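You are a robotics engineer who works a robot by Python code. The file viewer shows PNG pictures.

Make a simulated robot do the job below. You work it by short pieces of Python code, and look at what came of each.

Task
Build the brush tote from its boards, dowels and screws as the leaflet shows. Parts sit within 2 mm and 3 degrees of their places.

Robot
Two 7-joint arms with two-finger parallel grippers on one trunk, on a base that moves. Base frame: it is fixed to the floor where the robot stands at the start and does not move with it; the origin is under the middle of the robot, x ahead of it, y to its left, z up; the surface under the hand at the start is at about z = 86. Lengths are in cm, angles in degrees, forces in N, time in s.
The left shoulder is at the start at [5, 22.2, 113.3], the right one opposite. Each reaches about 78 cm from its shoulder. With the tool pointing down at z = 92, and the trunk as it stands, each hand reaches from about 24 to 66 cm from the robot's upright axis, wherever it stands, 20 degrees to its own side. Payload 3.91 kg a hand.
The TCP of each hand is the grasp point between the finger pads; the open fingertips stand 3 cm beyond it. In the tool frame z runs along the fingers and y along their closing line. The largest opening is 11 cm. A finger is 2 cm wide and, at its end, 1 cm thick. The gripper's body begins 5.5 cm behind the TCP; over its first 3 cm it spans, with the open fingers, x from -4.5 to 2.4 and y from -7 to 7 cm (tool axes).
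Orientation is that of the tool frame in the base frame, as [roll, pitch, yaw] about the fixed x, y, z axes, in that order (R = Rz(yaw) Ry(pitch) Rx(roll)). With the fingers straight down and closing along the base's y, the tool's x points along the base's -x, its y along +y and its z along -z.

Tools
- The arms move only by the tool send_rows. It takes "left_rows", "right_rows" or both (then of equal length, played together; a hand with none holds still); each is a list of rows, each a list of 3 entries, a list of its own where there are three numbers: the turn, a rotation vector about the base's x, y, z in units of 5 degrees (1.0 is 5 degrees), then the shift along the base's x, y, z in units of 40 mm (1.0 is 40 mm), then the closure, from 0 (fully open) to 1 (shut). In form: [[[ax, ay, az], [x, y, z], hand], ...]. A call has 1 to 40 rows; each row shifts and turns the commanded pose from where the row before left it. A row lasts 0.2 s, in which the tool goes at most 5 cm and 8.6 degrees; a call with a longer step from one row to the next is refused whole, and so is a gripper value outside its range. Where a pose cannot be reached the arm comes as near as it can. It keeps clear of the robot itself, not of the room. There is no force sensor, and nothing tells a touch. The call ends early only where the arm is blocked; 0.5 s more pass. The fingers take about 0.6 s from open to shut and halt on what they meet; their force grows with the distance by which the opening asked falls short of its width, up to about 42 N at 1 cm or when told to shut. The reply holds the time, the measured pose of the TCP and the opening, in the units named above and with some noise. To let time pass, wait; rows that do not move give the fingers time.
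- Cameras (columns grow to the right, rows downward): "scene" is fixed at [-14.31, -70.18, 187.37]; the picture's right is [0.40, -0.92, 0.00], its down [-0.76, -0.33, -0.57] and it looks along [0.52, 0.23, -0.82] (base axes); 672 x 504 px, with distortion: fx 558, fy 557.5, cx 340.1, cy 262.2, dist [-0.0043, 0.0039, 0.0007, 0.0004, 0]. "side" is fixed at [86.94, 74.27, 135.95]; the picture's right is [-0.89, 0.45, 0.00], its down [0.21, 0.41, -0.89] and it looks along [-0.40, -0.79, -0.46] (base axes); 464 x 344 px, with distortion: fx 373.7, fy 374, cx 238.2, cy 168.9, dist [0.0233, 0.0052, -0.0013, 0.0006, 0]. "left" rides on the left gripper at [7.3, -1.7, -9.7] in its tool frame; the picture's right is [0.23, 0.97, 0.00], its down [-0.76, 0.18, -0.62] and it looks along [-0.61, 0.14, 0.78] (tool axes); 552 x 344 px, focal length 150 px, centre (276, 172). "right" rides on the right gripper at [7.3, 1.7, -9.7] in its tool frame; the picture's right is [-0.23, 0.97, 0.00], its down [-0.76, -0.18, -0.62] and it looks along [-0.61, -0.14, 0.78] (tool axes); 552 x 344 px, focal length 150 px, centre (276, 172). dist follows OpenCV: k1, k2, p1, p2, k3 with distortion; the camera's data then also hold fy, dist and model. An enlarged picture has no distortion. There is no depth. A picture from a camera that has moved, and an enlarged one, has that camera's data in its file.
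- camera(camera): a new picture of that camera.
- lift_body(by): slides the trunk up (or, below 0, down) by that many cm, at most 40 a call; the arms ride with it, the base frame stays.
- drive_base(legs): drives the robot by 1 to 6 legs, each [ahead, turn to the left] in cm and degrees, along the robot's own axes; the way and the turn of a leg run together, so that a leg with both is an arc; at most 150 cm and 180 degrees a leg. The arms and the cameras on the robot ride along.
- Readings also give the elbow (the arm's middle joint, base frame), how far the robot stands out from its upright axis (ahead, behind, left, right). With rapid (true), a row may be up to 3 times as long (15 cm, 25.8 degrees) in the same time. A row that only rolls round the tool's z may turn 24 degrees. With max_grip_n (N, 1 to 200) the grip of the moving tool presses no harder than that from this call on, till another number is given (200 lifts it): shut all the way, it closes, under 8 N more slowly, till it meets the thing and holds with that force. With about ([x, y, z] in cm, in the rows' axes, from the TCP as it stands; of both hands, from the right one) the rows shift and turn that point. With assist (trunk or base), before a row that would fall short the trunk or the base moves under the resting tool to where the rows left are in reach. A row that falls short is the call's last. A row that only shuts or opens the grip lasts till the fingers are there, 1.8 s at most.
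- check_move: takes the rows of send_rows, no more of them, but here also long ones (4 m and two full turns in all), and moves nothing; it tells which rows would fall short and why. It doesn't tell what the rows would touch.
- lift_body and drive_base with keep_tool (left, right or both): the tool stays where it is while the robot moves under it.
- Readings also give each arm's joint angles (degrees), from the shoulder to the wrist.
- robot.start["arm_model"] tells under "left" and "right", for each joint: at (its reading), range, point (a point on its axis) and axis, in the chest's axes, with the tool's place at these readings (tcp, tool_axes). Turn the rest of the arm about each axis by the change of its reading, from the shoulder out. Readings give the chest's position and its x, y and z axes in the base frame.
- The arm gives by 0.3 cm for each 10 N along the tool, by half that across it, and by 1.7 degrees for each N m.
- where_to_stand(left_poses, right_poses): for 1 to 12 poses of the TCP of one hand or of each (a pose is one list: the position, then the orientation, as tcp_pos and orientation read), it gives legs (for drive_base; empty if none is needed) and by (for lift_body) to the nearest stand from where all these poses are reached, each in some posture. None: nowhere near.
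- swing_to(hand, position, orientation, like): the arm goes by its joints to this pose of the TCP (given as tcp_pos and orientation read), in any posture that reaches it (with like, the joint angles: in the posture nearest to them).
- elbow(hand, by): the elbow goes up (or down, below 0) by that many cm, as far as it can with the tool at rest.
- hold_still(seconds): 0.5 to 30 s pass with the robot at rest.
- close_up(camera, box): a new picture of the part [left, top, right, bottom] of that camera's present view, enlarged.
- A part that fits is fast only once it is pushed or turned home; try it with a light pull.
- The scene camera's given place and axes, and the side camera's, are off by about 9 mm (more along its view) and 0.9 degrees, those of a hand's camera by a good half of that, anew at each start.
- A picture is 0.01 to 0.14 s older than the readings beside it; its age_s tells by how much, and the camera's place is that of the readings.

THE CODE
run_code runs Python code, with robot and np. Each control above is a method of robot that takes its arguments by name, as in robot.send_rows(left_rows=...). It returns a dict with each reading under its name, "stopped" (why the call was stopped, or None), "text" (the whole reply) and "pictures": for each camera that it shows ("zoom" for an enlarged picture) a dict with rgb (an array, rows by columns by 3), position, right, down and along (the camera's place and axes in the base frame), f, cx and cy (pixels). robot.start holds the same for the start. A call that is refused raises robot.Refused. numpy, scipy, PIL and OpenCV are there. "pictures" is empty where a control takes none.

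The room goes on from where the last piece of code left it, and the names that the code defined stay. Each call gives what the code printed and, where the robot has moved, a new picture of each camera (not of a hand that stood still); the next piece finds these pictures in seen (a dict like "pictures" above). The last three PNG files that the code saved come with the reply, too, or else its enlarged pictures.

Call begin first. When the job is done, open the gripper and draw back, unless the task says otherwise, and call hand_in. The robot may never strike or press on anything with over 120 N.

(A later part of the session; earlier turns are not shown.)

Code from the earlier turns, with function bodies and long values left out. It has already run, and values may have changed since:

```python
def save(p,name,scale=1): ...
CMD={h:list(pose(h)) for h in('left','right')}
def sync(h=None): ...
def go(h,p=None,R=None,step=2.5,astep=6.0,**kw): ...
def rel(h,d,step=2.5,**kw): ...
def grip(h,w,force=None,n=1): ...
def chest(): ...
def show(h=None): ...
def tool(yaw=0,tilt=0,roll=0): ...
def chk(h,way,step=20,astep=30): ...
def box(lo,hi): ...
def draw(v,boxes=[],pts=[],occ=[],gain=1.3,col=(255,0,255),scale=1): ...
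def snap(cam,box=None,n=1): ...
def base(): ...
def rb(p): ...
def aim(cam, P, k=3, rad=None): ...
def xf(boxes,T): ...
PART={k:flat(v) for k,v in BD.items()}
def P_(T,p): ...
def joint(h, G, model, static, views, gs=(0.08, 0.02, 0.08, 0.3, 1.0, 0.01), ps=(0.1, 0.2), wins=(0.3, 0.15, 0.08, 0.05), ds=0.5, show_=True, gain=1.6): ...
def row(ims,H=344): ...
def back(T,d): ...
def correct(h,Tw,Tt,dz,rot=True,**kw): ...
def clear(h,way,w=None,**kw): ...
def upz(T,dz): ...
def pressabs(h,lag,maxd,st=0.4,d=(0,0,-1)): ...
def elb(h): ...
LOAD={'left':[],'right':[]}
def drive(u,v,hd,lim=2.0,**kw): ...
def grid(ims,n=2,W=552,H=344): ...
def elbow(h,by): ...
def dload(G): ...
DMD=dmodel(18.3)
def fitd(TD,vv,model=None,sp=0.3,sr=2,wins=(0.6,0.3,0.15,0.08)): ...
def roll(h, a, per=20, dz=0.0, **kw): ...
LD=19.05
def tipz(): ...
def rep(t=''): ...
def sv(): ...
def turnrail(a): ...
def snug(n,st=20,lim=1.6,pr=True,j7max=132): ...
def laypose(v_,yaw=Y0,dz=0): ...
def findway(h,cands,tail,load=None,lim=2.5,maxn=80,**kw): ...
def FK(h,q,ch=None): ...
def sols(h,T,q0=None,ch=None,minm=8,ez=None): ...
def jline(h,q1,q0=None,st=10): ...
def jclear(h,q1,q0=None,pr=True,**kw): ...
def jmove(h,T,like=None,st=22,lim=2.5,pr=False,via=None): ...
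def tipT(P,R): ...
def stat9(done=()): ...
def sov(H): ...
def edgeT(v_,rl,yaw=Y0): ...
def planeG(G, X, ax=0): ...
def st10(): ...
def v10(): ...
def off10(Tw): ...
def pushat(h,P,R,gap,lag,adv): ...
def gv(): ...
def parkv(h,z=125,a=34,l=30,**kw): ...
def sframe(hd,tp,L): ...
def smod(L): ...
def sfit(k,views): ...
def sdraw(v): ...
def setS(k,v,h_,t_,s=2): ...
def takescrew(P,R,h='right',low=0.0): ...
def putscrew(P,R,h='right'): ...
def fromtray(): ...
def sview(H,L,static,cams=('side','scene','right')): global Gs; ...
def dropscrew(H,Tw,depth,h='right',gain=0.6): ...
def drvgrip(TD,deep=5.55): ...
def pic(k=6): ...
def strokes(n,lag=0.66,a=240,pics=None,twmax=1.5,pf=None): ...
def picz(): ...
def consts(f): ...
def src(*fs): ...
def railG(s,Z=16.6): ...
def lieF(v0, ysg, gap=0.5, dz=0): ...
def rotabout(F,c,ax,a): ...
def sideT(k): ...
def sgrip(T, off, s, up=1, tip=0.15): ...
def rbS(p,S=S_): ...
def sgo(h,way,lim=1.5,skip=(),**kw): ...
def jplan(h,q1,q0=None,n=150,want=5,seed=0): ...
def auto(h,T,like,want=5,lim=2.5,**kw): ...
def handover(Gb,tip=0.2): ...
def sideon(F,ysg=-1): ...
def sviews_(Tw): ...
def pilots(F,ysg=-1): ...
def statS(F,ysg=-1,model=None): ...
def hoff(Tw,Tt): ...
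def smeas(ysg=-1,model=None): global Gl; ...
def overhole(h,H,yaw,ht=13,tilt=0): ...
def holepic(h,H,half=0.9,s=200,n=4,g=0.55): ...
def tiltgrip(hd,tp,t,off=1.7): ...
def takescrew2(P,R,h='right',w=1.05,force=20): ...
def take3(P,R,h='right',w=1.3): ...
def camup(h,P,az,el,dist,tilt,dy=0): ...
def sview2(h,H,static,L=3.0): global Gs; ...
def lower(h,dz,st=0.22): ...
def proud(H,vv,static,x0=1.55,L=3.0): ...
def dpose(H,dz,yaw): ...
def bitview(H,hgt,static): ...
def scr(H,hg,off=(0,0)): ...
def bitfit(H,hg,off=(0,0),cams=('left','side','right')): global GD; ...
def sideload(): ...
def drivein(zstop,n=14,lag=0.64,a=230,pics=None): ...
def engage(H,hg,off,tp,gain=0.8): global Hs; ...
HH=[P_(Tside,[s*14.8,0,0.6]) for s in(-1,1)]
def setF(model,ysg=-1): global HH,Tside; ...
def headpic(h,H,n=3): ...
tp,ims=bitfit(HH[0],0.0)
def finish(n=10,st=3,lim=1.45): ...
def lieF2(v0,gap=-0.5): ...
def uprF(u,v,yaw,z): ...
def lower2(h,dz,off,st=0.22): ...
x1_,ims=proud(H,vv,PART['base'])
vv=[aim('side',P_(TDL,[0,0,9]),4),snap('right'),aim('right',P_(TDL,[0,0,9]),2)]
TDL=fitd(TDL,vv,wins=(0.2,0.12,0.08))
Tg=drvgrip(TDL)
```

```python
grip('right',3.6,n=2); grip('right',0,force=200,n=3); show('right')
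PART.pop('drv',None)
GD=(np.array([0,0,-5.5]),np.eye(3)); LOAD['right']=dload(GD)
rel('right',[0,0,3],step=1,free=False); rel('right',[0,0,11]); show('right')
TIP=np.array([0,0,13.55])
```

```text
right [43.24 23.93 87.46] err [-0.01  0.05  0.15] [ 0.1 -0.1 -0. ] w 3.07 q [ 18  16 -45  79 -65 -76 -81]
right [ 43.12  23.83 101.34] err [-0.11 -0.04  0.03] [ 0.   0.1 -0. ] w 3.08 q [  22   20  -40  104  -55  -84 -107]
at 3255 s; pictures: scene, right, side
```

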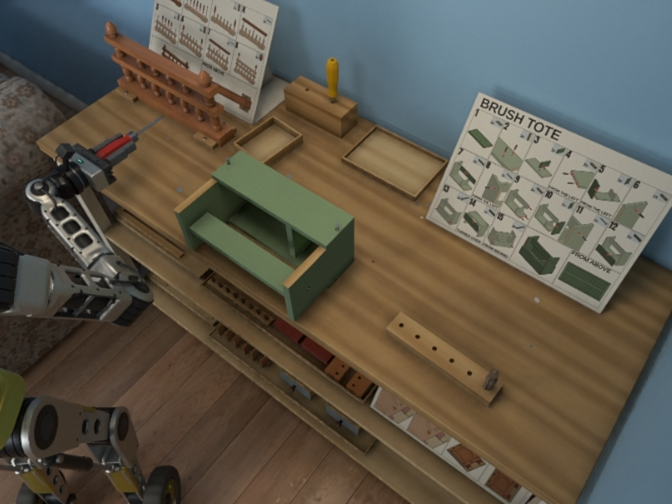

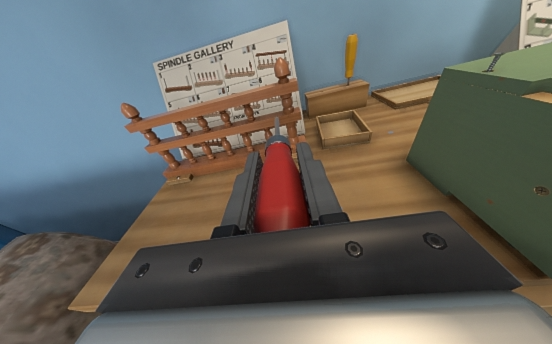

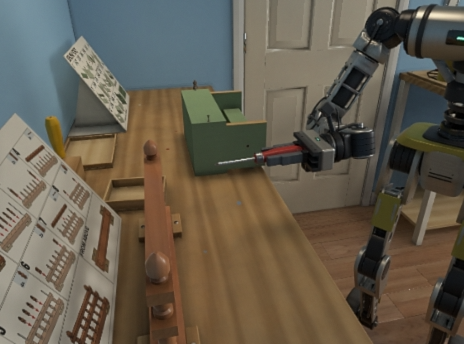

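```python
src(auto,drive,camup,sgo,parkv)
auto('right',(rb([42,-14,130]),tool(base()[2],0,180)),[140,25,-110,75,-50,105,40]); show('right')
```

```text
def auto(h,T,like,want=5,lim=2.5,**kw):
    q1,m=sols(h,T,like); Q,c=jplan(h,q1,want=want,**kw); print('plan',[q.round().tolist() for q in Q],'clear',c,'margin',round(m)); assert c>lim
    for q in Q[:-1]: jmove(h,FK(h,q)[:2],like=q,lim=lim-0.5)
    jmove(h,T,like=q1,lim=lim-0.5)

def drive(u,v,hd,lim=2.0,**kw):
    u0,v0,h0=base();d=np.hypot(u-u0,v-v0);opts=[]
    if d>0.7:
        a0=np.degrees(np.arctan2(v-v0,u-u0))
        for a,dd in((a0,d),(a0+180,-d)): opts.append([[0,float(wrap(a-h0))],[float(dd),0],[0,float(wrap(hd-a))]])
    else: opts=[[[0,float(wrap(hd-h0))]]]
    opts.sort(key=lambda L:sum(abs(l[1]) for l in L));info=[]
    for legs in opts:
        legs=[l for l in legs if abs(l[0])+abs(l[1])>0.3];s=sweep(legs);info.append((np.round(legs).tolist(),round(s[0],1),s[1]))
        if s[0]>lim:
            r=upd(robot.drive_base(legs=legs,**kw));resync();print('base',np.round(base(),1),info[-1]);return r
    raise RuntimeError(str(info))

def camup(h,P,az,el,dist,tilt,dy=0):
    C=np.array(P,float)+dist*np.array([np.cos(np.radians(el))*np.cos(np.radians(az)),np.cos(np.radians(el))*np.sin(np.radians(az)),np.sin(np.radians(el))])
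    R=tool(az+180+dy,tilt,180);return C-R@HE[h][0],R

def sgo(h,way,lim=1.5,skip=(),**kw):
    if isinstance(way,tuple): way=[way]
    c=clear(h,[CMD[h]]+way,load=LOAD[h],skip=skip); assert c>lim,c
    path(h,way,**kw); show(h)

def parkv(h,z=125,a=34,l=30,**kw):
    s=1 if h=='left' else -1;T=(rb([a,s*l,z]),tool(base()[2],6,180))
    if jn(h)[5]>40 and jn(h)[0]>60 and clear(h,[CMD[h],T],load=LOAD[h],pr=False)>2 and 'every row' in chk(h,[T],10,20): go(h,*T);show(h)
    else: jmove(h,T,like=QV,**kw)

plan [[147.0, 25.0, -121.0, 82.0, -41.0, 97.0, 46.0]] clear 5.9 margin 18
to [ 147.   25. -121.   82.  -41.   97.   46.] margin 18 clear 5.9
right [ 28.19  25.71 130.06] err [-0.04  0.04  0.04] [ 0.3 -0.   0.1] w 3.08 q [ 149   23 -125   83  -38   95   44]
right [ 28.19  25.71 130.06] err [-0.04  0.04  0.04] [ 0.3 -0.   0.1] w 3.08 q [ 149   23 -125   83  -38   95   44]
at 3272 s; pictures: scene, right, side
```

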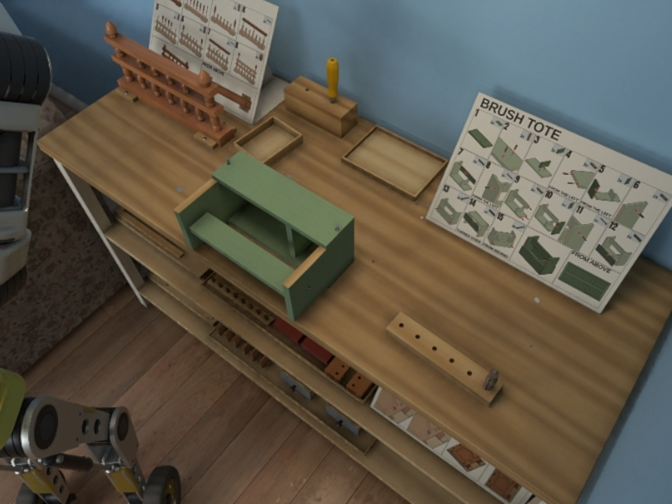

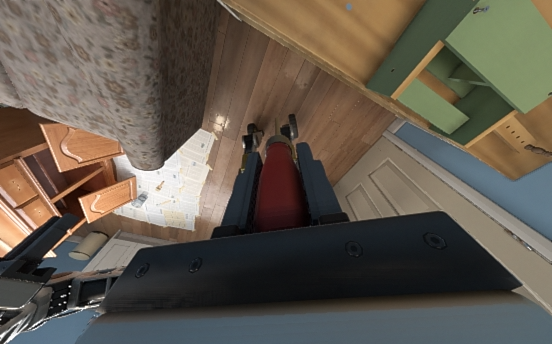

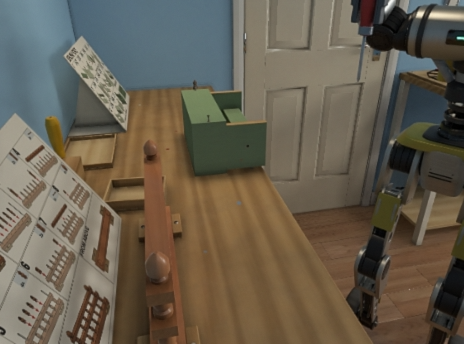

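```python
drive(2,-10,28); show('right'); show('left'); print(chest()[0])
LK={1:camup('left',HH[1]+[0,0,.5],115,22,24,85),0:camup('left',HH[0]+[0,0,.5],118,29,28,80)}
via=(np.array([36,28,118.]),tool(-25,45,180))
print(LK[1][0],LK[0][0])
print(chk('left',[via,LK[1]]))
print(clear('left',[CMD['left'],via,LK[1]]))
print(chk('right',[dpose(HH[1],9,28),dpose(HH[1],2.8,28)]))
```

```text
base [  2.4 -10.2  28.1] ([[0.0, -91.0], [27.0, 0.0], [0.0, 82.0]], np.float64(15.3), 'base')
right [ 45.73  -2.3  130.03] err [0. 0. 0.] [0. 0. 0.] w 3.08 q [ 149   23 -125   83  -38   94   44]
left [ 18.05  32.32 124.  ] err [0. 0. 0.] [0. 0. 0.] w 2.01 q [119  69 -79 115 -67 115  52]
[  2.783 -10.056 121.69 ]
[ 46.766  11.853 103.313] [ 44.144 -15.537 107.143]
every row is in reach
7.1245280470903065
every row is in reach
at 3281 s; pictures: scene, right, left, side
```

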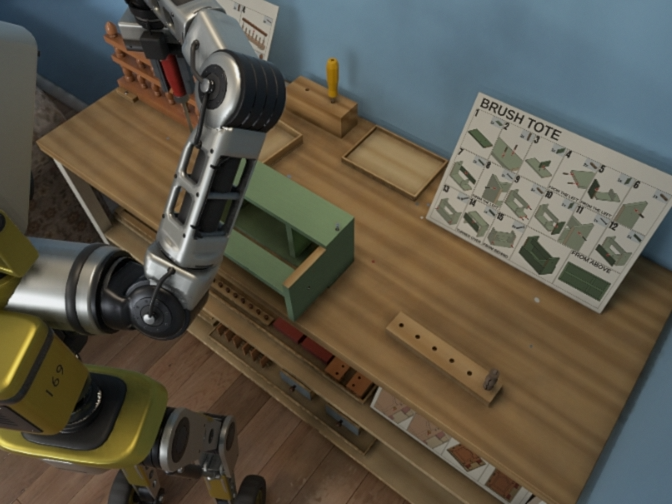

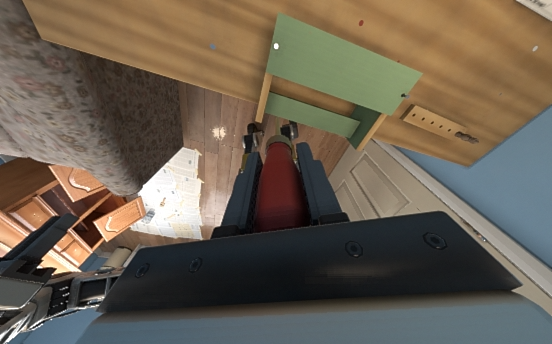

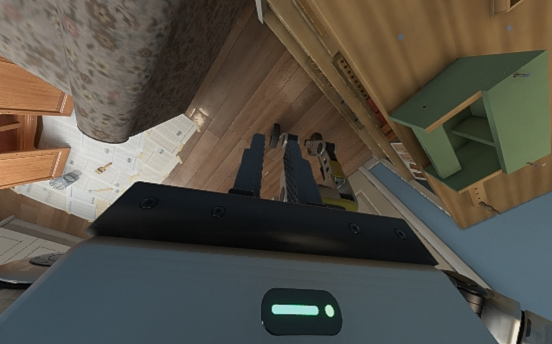

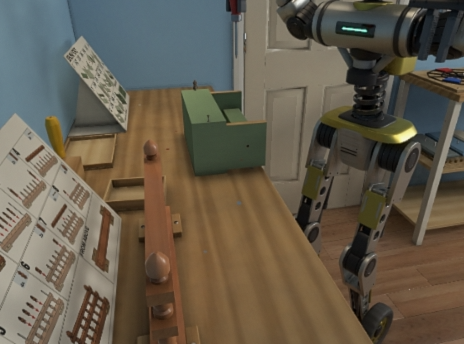

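```python
grip('left',6,n=2)
sgo('left',[via,LK[1]],lim=2)
H=HH[1]; hg=1.52; off=(0.01,-0.14)
sgo('right',[dpose(H,9,28),dpose(H,2.8,28)],lim=0.8)
tp,ims=bitfit(H,hg,off); save(row(ims))
```

```text
left [ 46.77  11.85 103.32] err [0. 0. 0.] [0.1 0.  0.1] w 6.04 q [ 52  28 -60  77 -41  53 -85]
near right {'screw': 1.2}
right [ 53.93   0.6  117.76] err [ 0.04  0.05 -0.04] [ 0.1  0.  -0.1] w 3.08 q [ 130   23 -125   77  -51   84   41]
 joint n 1156 med 0.008 hand [ 0.04  0.01 -0.02  0.01  0.1   0.16] grasp [ 0.04 -0.02 -0.    0.17  0.11 -0.  ]
 tip-head [0.09 0.36 1.26] lean [-0.1  0.4]
Traceback (most recent call last):
  File "code383", line 5, in <module>
    tp,ims=bitfit(H,hg,off); save(row(ims))
                             ~~~~^^^^^^^^^^
TypeError: save() missing 1 required positional argument: 'name'
at 3290 s; pictures: scene, right, left, side, t.png
```

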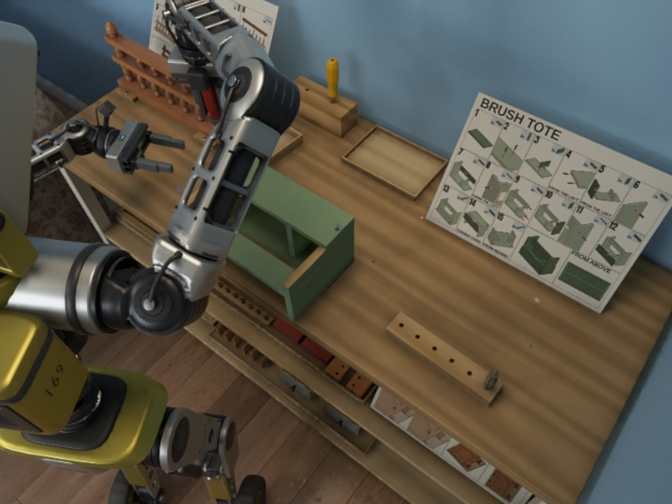

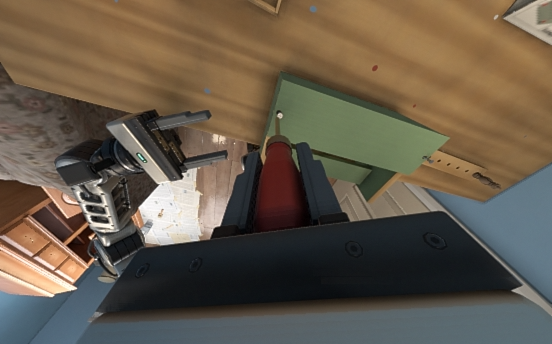

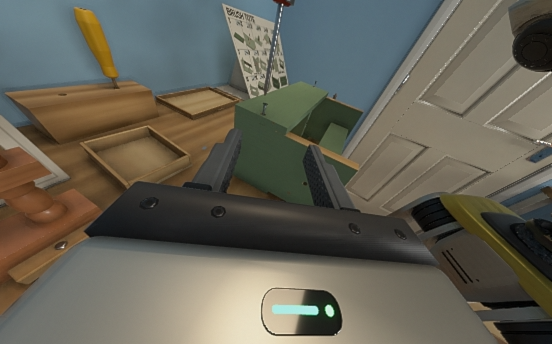

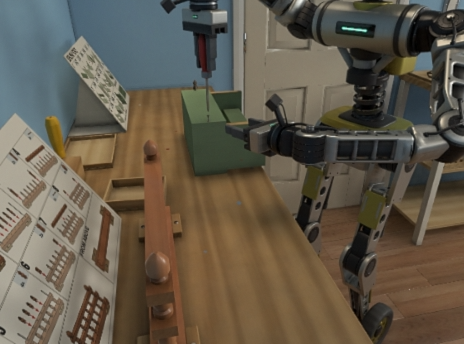

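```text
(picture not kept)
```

```python
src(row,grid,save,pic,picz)
row(ims,'t.png')
```

```text
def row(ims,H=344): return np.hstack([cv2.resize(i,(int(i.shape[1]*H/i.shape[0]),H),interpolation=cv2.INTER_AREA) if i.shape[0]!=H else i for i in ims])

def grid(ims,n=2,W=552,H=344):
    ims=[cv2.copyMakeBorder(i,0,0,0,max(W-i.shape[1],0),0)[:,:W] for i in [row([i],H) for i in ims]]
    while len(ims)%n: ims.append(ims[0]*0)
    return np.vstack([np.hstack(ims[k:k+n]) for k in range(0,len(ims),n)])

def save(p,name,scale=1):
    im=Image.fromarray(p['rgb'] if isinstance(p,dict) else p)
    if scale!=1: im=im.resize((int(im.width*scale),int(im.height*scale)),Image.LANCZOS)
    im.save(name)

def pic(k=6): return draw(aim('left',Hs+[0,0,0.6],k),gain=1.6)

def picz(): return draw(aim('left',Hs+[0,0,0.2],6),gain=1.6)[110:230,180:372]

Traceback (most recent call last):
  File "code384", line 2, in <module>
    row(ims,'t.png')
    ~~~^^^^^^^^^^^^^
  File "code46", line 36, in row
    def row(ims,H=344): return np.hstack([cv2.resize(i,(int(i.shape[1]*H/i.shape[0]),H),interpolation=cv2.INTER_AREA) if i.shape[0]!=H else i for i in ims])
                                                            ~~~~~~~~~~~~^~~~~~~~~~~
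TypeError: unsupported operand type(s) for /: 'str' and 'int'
at 3290 s; pictures: none, as the robot has not moved
```

```python
save(grid(ims),'t.png')
```

```text
at 3290 s; pictures: t.png
```

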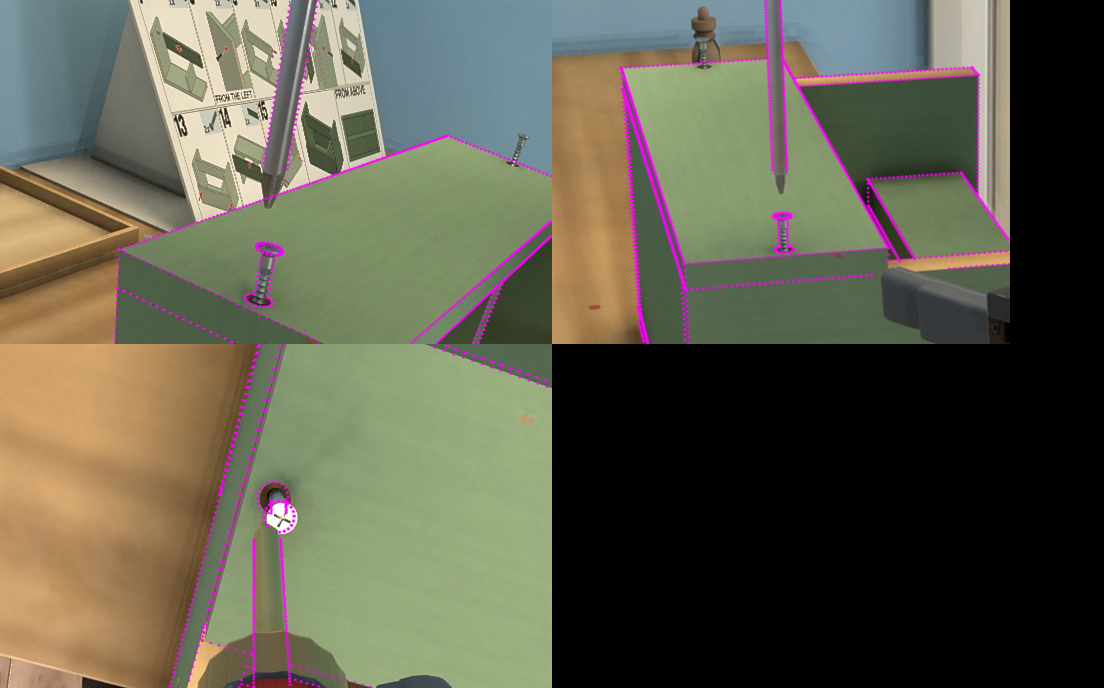

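```python
ims=engage(H,hg,off,tp); save(grid(ims),'t.png')
```

```text
joint n 1211 med 0.008 hand [ 0.07 -0.01  0.02  0.01  0.18  0.15] grasp [ 0.04 -0.02 -0.    0.17  0.09  0.  ]
 tip-head [0.07 0.08 0.28] lean [-0.1  0.4]
 J7 42 tip [-0.   -0.25  1.57] lag -0.06 rot [ 0.2 -0.1 -0.1] L [-0.  0. -0.  0.  0.  0.] w 3.08 
 (adv,lag) 0.04,0.05 0.11,0.13 0.11,0.28
pressed J7 42 tip [-0.21 -0.24  1.46] lag 0.28 rot [-0.  -0.1 -0.1] L [-0.  -0.   0.   0.1  0.   0.1] w 3.08 
half J7 86 tip [-0.18 -0.21  1.41] lag 0.23 rot [ 0.1  0.  -0. ] L [-0.  -0.   0.   0.1 -0.   0.1] w 3.08 
full J7 131 tip [-0.02 -0.04  1.42] lag 0.24 rot [0.3 0.3 0.3] L [-0.1  0.   0.   0.1  0.   0.1] w 3.08
at 3295 s; pictures: scene, right, side, t.png
```

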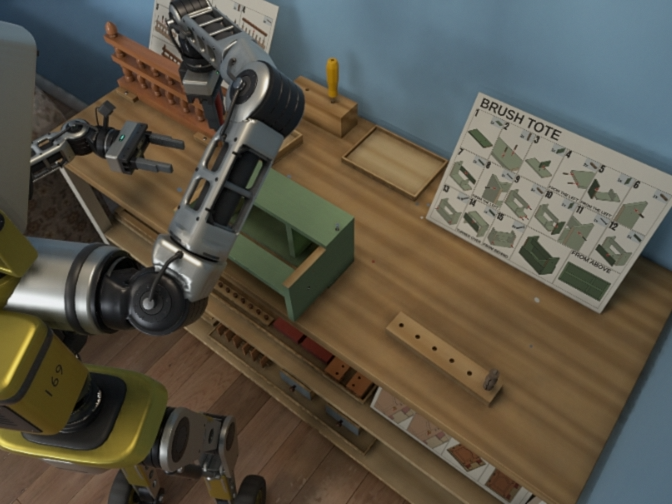

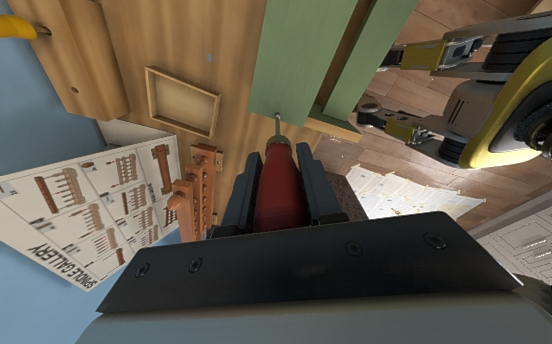

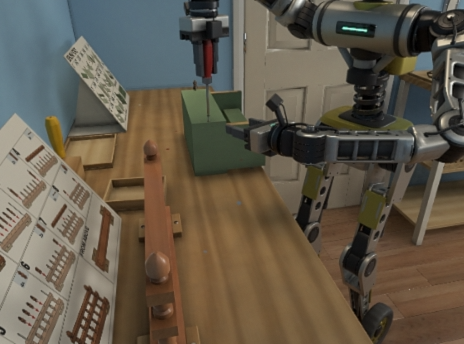

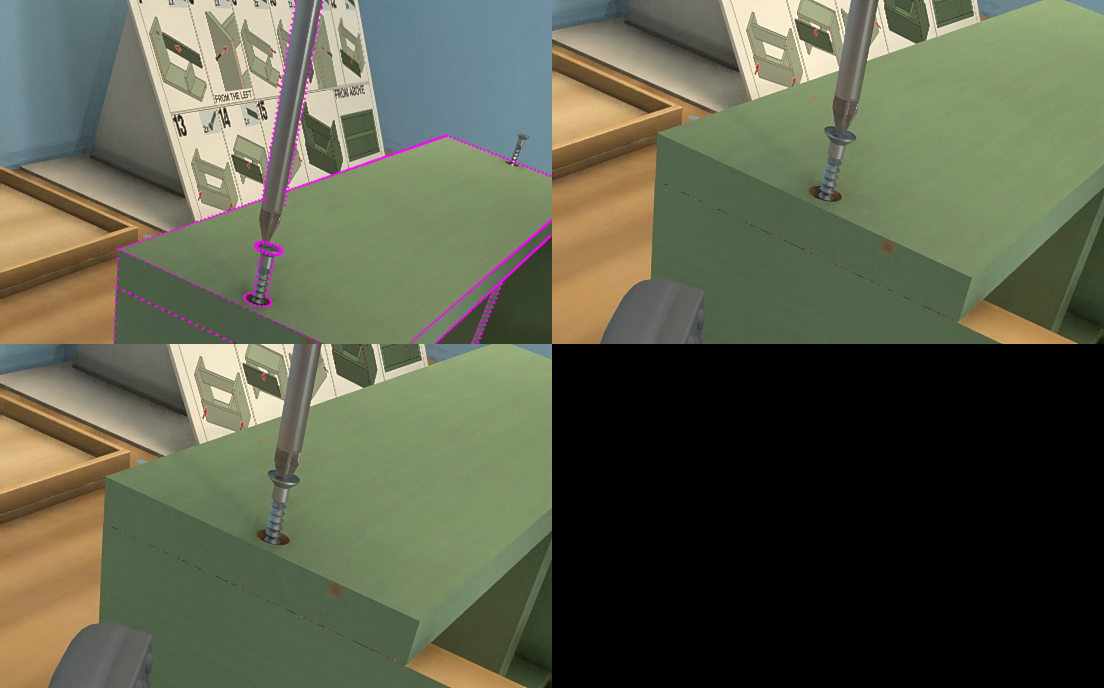

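```python
pressabs('right',0.6,0.8,st=0.15); rep('p')
pics=[pic()]
drivein(0.1,n=2); pics.append(pic()); save(grid(pics),'t.png')
```

```text
(adv,lag) 0.10,0.29 0.10,0.44 0.10,0.59 0.11,0.69
p J7 131 tip [-0.1   0.08  1.31] lag 0.69 rot [ 0.5 -0.2  0.3] L [-0.1  0.   0.1  0.1 -0.   0.1] w 3.08 
[0.06 0.33] J7 132 tip [0.12 0.19 1.23] lag 0.72 rot [ 0.2 -0.5  0.2] L [-0.2  0.   0.1  0.1 -0.   0.1] w 3.07 
[0.23 0.26] J7 132 tip [ 0.03 -0.02  1.09] lag 0.70 rot [ 0.1 -0.1  0.3] L [-0.2  0.   0.1  0.1 -0.   0.1] w 3.07
at 3313 s; pictures: scene, side, t.png
```

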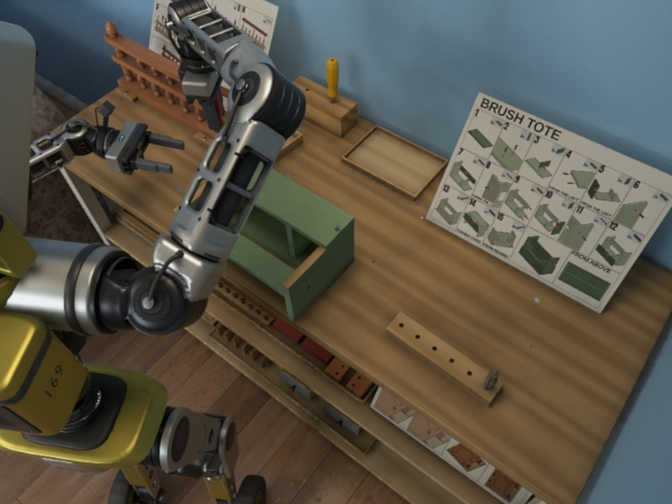

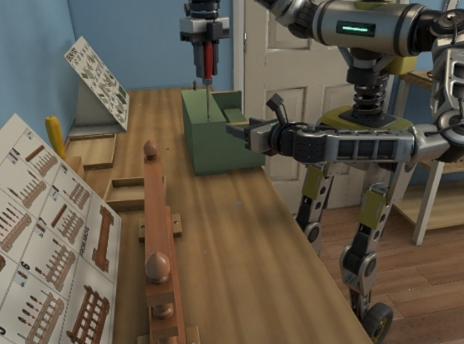

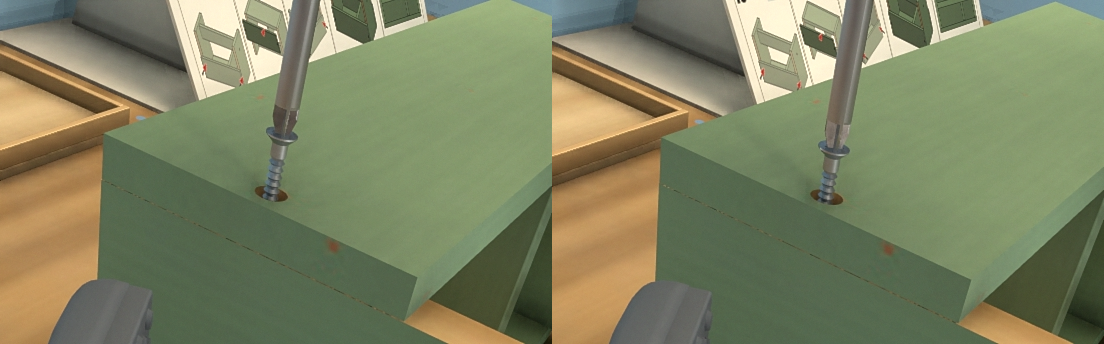

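```python
pics=[]
drivein(0.1,n=10,pics=pics); pics.append(pic()); save(grid(pics),'t.png'); show('right')
```

```text
[ 0.05 -0.09] J7 132 tip [0.06 0.21 1.05] lag 0.77 rot [0.4 0.1 0.4] L [-0.3  0.   0.1  0.1 -0.1  0.3] w 3.07 
[0.06 0.14] J7 131 tip [0.01 0.12 0.79] lag 0.63 rot [0.1 0.1 0.5] L [-0.1  0.1  0.   0.1 -0.   0.2] w 3.07 
[-0.08 -0.02] J7 132 tip [0.06 0.06 0.74] lag 0.69 rot [-0.2 -0.4  0.2] L [-0.1  0.1  0.  -0.1 -0.1  0. ] w 3.04 
[-0.02 -0.01] J7 132 tip [0.1  0.07 0.5 ] lag 0.57 rot [-0.2 -0.1  0.4] L [-0.1  0.1  0.   0.1 -0.   0. ] w 2.76 
[ 0.07 -0.08] J7 132 tip [-0.07 -0.06  0.5 ] lag 0.68 rot [ 0.2 -0.1  0.6] L [-0.1  0.1  0.   0.1 -0.1  0.1] w 2.69 
[-0.13 -0.03] J7 132 tip [ 0.1  -0.06  0.29] lag 0.59 rot [-0.  -0.3  0.5] L [-0.1  0.1  0.1  0.1 -0.1  0. ] w 2.69 
[ 0.1 -0. ] J7 133 tip [0.04 0.12 0.16] lag 0.57 rot [ 0.  -0.4  0.4] L [-0.1  0.1  0.  -0.  -0.1  0.1] w 2.69 
[-0.07  0.07] J7 132 tip [ 0.16  0.02 -0.02] lag 0.51 rot [-0.2 -0.3  0.8] L [-0.1  0.1  0.  -0.  -0.1  0. ] w 2.69 
right [ 53.94   0.49 114.91] err [ 0.08 -0.04  0.51] [-0.2 -0.3  0.8] w 2.69 q [ 125   25 -121   80  -57   83  132]
at 3373 s; pictures: scene, right, side, t.png
```

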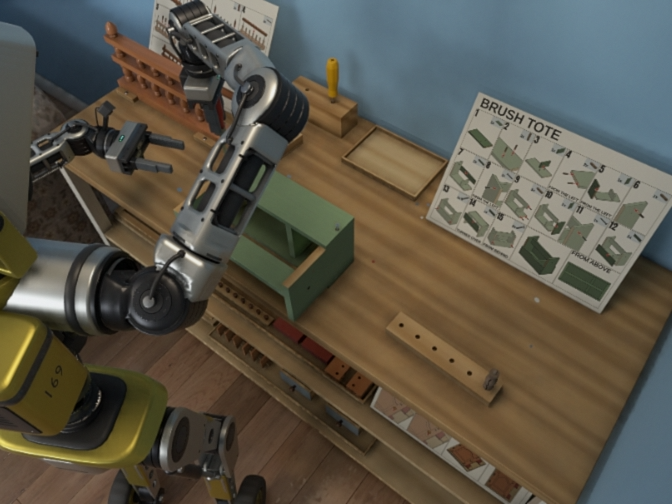

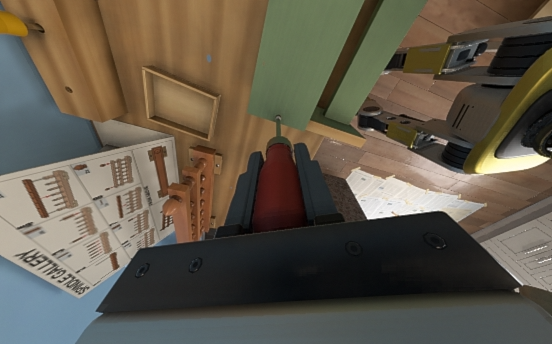

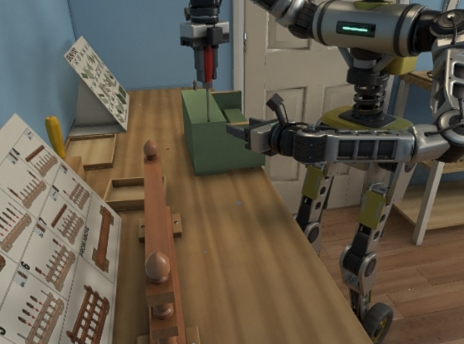

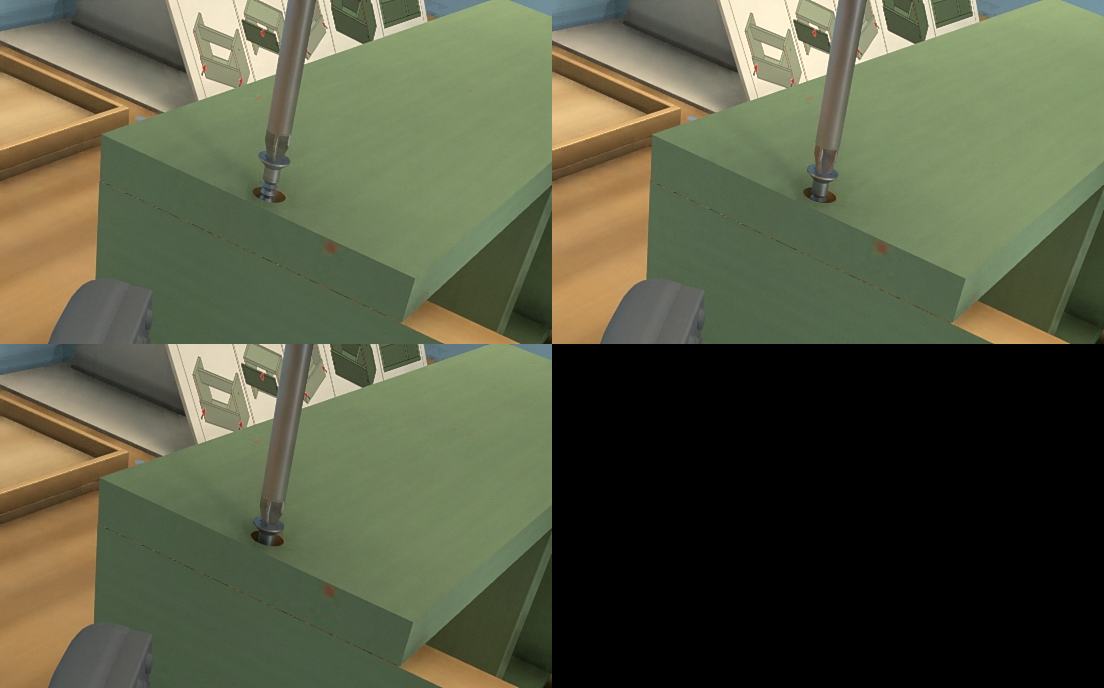

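```python
rel('right',[0,0,0.55],step=0.3,free=False); rel('right',[0,0,2.5],step=0.5,free=False); show('right')
im1=pic()
roll('right',-90,per=15); show('right')
print(np.degrees(np.arctan2(CMD['right'][1][1,0],CMD['right'][1][0,0])))
print(chk('right',[dpose(HH[1],9,28),dpose(HH[0],9,28),dpose(HH[0],2.8,28)]))
print(clear('right',[CMD['right'],dpose(HH[1],9,28),dpose(HH[0],9,28),dpose(HH[0],3.8,28)],load=LOAD['right']))
save(im1,'t.png')
```

```text
right [ 53.91   0.56 116.99] err [ 0.04  0.04 -0.46] [-0.1  0.1  0.2] w 2.69 q [ 126   25 -120   78  -56   85  132]
right [ 53.99   0.52 116.96] err [ 0.12 -0.01 -0.49] [-0.   0.1  0.3] w 2.69 q [ 119   28 -108   78  -64   92   46]
28.46004154789338
every row is in reach
near right {'screw': 0.8}
0.7792826447835566
at 3376 s; pictures: scene, right, side, t.png
```

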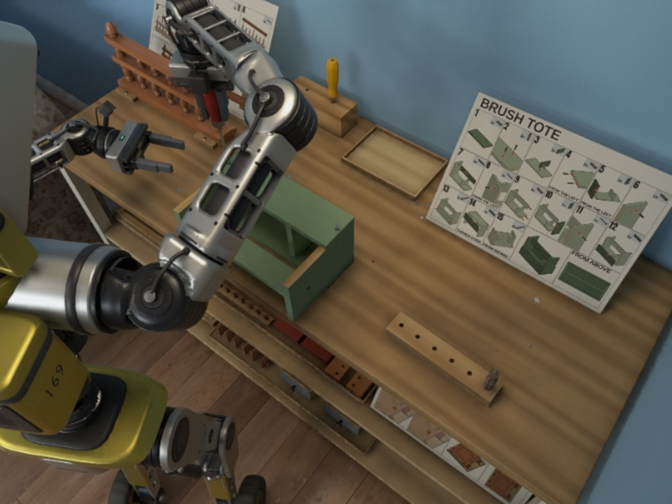

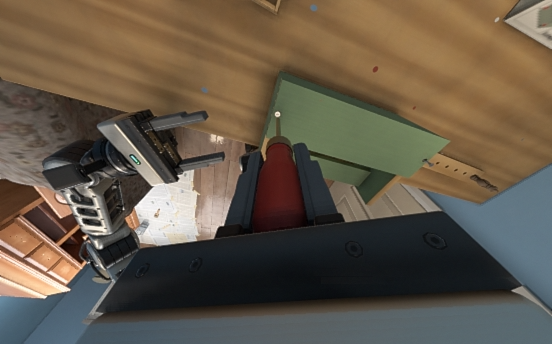

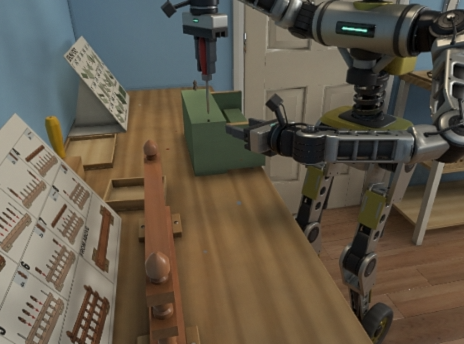

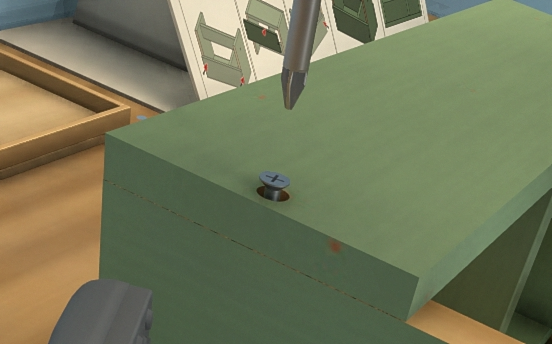

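```python
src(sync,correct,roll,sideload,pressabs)
sync('right'); show('right')
vv=[aim(c,HH[1],6) for c in('left','side')]
x,ims=proud(HH[1],vv,PART['base'],x0=0.4); save(grid(ims),'t.png')
```

```text
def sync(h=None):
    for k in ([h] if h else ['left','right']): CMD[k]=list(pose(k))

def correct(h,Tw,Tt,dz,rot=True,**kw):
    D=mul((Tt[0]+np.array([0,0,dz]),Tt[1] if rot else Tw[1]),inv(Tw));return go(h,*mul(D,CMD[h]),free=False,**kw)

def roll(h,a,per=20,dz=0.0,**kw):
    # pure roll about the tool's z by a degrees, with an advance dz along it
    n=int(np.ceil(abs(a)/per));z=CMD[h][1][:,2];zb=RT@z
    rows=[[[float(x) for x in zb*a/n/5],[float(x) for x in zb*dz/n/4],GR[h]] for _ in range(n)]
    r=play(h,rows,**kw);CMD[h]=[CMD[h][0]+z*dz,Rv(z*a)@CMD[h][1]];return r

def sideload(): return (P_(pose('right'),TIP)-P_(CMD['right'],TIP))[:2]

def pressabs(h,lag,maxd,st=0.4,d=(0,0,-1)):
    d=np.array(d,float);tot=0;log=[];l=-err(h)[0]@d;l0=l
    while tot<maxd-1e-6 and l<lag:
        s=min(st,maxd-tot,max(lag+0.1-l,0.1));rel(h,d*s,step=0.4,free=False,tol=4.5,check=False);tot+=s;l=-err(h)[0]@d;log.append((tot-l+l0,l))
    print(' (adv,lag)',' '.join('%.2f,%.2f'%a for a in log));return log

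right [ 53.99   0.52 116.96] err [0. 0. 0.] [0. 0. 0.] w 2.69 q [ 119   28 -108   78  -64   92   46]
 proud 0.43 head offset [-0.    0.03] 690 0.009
at 3376 s; pictures: t.png
```

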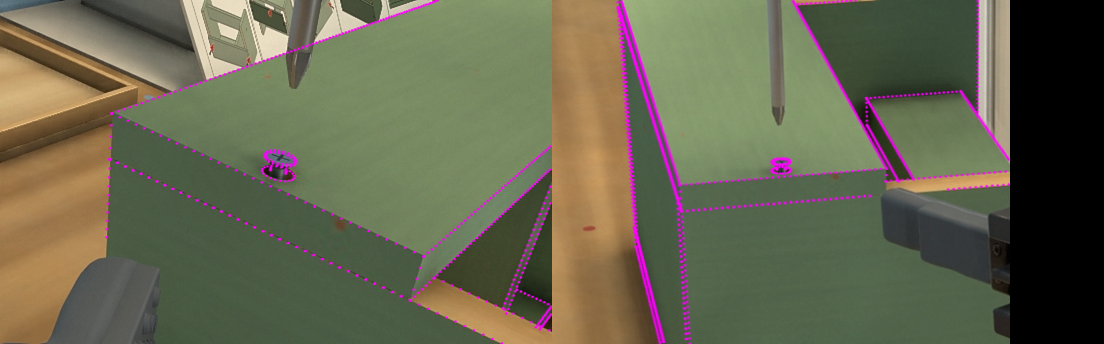

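```python
go('right',*dpose(HH[1],9,28))
sgo('right',[dpose(HH[0],9,28)],lim=2)
mid=(np.array([42,5,110.]),LK[0][1])
print(chk('left',[mid,LK[0]]), clear('left',[CMD['left'],mid,LK[0]]))
```

```text
right [ 53.08 -29.15 123.94] err [-0.1  -0.06 -0.06] [ 0.2  0.  -0.2] w 2.69 q [ 146   73 -116   98  -70  116   26]
every row is in reach 2.871896761478369
at 3380 s; pictures: scene, right, side
```

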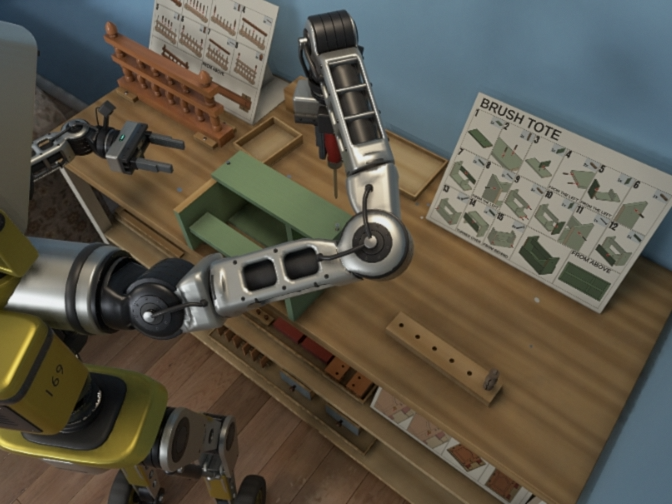

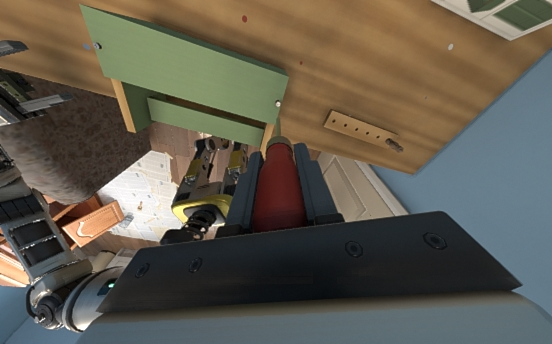

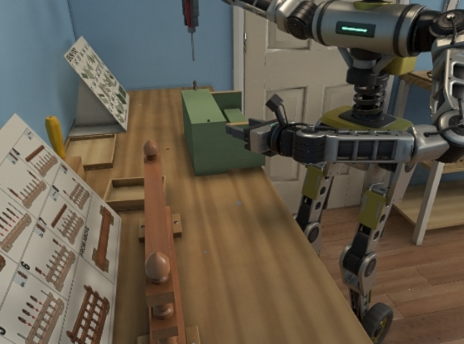

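```python
up1=(LK[1][0]+[-2,2,7],LK[1][1])
sgo('left',[up1,mid,LK[0]],lim=2)
H=HH[0]; hg=1.53; off=(-0.02,-0.02)
sgo('right',[dpose(H,2.8,28)],lim=0.8)
elbow('right',8); show('right'); print(elb('right'))
vv=[aim(c,H+[0,0,hg+(2 if c!='right' else 0)],6 if c!='left' else 5) for c in ('left','side','right')]
Tw,G2,ims=joint('right',GD,[DMD[2]],PART['base']+scr(H,hg,off),vv,gs=(0.05,0.05,0.01,0.2,0.2,0.01),wins=(0.25,0.12,0.06),ds=0.3)
tp=P_(Tw,[0,0,LD]); print(' tip-head',(tp-H-[off[0],off[1],hg]).round(2)); save(grid(ims),'t.png')
```

```text
left [ 44.22 -15.47 106.98] err [ 0.05  0.05 -0.12] [-0.1 -0.1 -0. ] w 6.04 q [  87    3 -109   97  -61  -10  -33]
near right {'screw': 1.2}
right [ 53.15 -29.11 117.75] err [-0.05 -0.03 -0.06] [ 0.1  0.1 -0.2] w 2.69 q [ 141   79 -118  105  -75  109   27]
elbow [ 34.5 -50.5 129.7] [ 162.   74. -143.  105.  -70.  103.   25.] (np.float64(23.0), 'base')
right [ 53.15 -29.11 117.8 ] err [0. 0. 0.] [0. 0. 0.] w 2.69 q [ 162   74 -143  105  -70  103   25]
[ 34.455 -50.489 129.69 ]
 joint n 616 med 0.010 hand [ 0.06  0.05 -0.01 -0.17 -0.01  0.08] grasp [-0.   -0.    0.   -0.04 -0.07  0.  ]
 tip-head [0.   0.03 1.29]
at 3386 s; pictures: scene, right, left, side, t.png
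```

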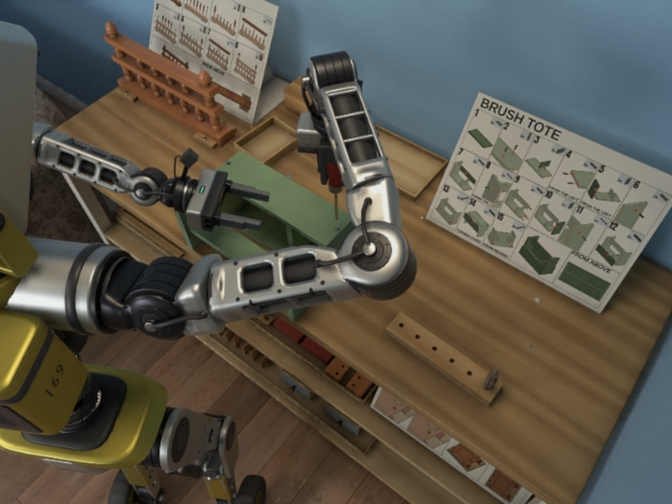

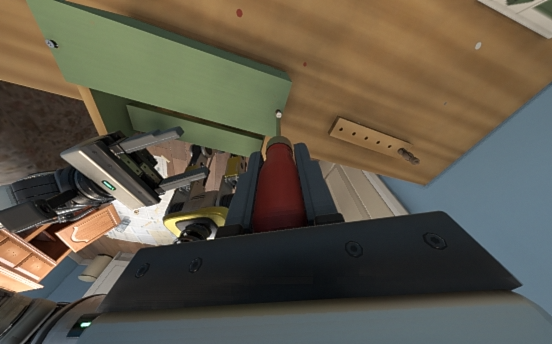

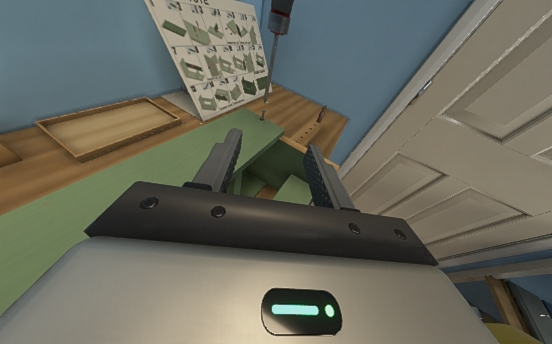

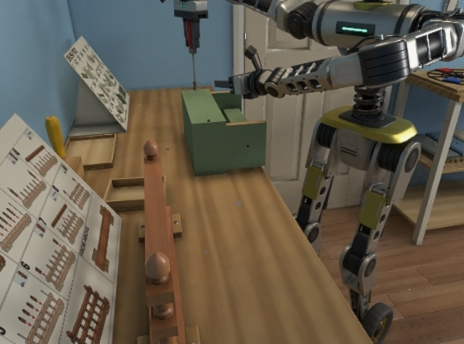

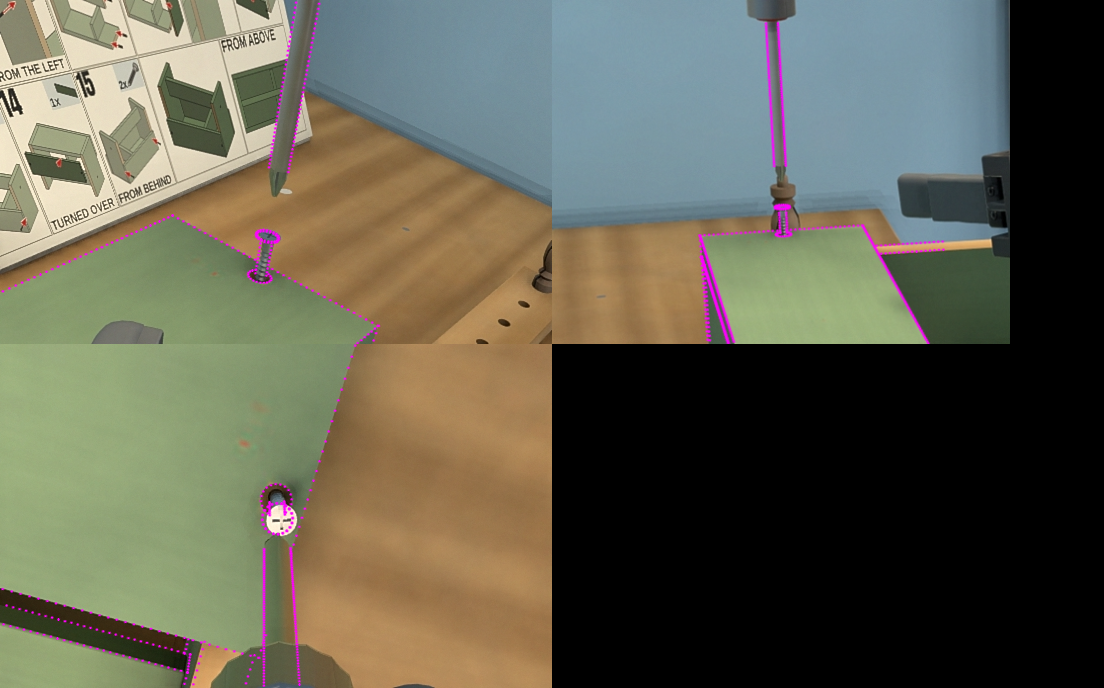

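```python
ims=engage(H,hg,off,tp); save(grid(ims),'t.png'); show('right')
```

```text
joint n 553 med 0.011 hand [ 0.07  0.06 -0.06 -0.24  0.23  0.09] grasp [-0.01  0.    0.    0.05 -0.13  0.  ]
 tip-head [-0.03  0.01  0.26] lean [-0.4 -0.2]
 J7 26 tip [-0.07 -0.08  1.49] lag -0.02 rot [-0.1 -0.   0.1] L [ 0.   0.   0.  -0.   0.   0.2] w 2.69 
 (adv,lag) -0.00,0.13 0.33,-0.05 0.25,0.18 0.26,0.32
pressed J7 27 tip [-0.02 -0.07  1.23] lag 0.32 rot [-0.2 -0.1  0.1] L [-0.   0.   0.   0.1  0.   0.2] w 2.69 
half J7 79 tip [-0.01 -0.06  1.21] lag 0.30 rot [-0.2 -0.2  0.3] L [-0.   0.   0.   0.1  0.   0.1] w 2.69 
full J7 131 tip [-0.15  0.03  0.99] lag 0.08 rot [-0.2 -0.1  0.4] L [-0.   0.   0.   0.1  0.   0.2] w 2.69 
right [ 53.11 -29.04 116.04] err [-0.06  0.09  0.08] [-0.2 -0.1  0.4] w 2.69 q [ 141   80 -120  107  -76  106  131]
at 3393 s; pictures: scene, right, side, t.png
```

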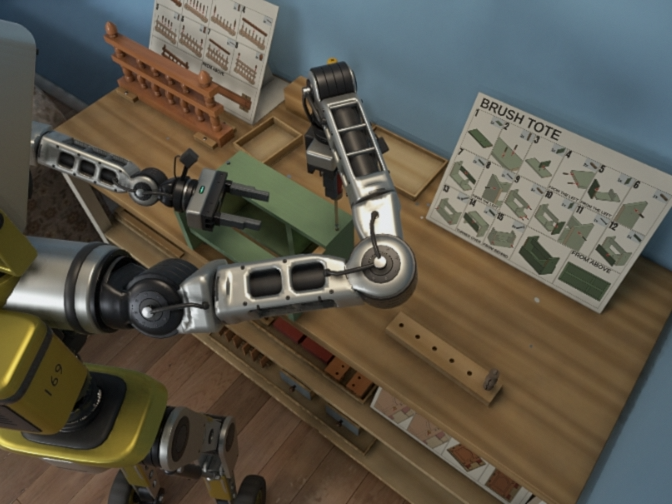

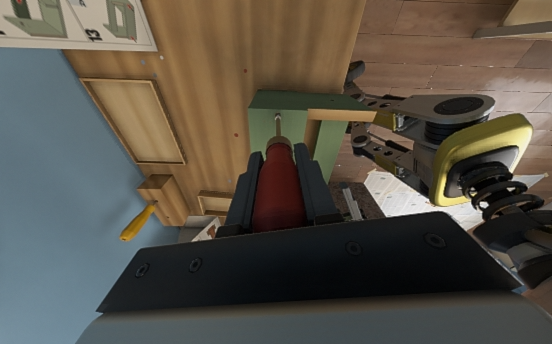

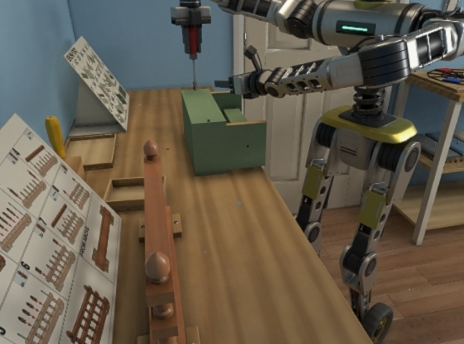

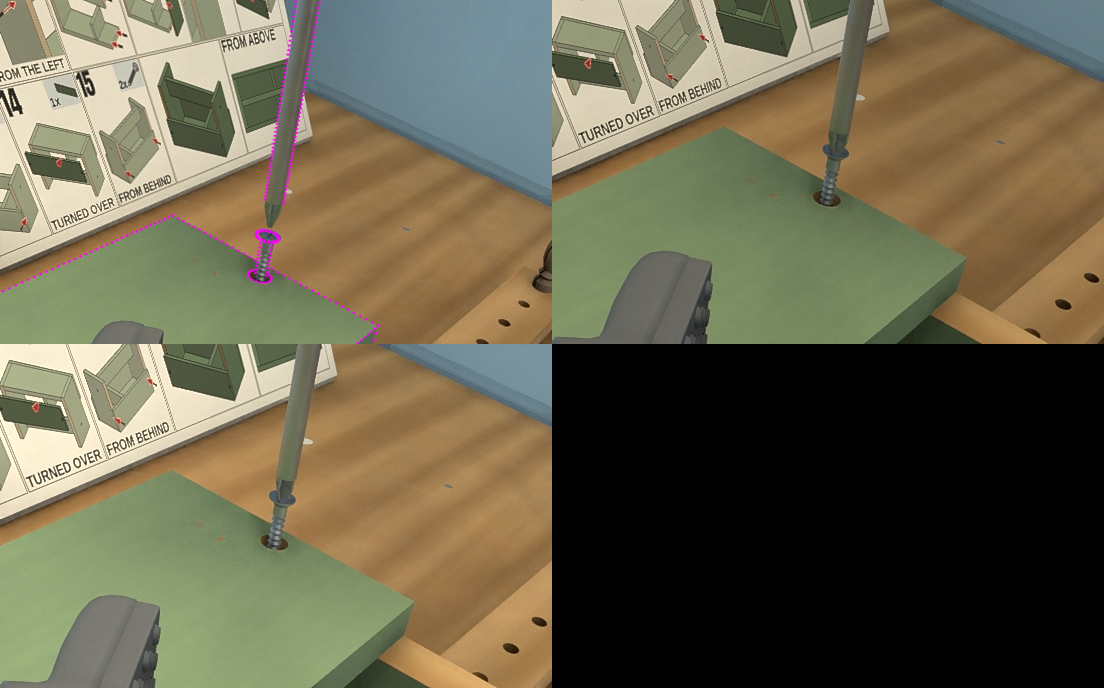

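```python
pressabs('right',0.58,0.9,st=0.15); rep('p')
pics=[pic()]
drivein(0.0,n=4,pics=pics); pics.append(pic()); save(grid(pics),'t.png'); show('right')
```

```text
(adv,lag) -0.00,0.23 -0.00,0.38 -0.00,0.53 -0.00,0.68
p J7 131 tip [-0.14  0.09  0.99] lag 0.68 rot [ 0.  -0.2  0.1] L [-0.1  0.   0.1 -0.  -0.1  0.5] w 2.69 
[-0.02  0.11] J7 130 tip [-0.05  0.1   0.91] lag 0.71 rot [-0.2 -0.1  0.6] L [-0.2 -0.   0.2  0.2 -0.   0.2] w 2.69 
[0.06 0.08] J7 131 tip [-0.16 -0.05  0.86] lag 0.78 rot [-0.2 -0.3  0.3] L [-0.2 -0.   0.2  0.3  0.   0.2] w 2.69 
[-0.06 -0.11] J7 131 tip [-0.13  0.03  0.75] lag 0.78 rot [-0.4 -0.1  0.5] L [-0.2  0.   0.2  0.3  0.   0.3] w 2.69 
[-0.01  0.03] J7 131 tip [-0.08 -0.01  0.53] lag 0.58 rot [-0.4 -0.2  0.4] L [-0.2  0.   0.2  0.2 -0.   0.3] w 2.69 
right [ 53.13 -29.04 115.58] err [-0.03  0.05  0.58] [-0.4 -0.2  0.4] w 2.69 q [ 144   80 -125  107  -76  105  131]
at 3426 s; pictures: scene, right, side, t.png
```

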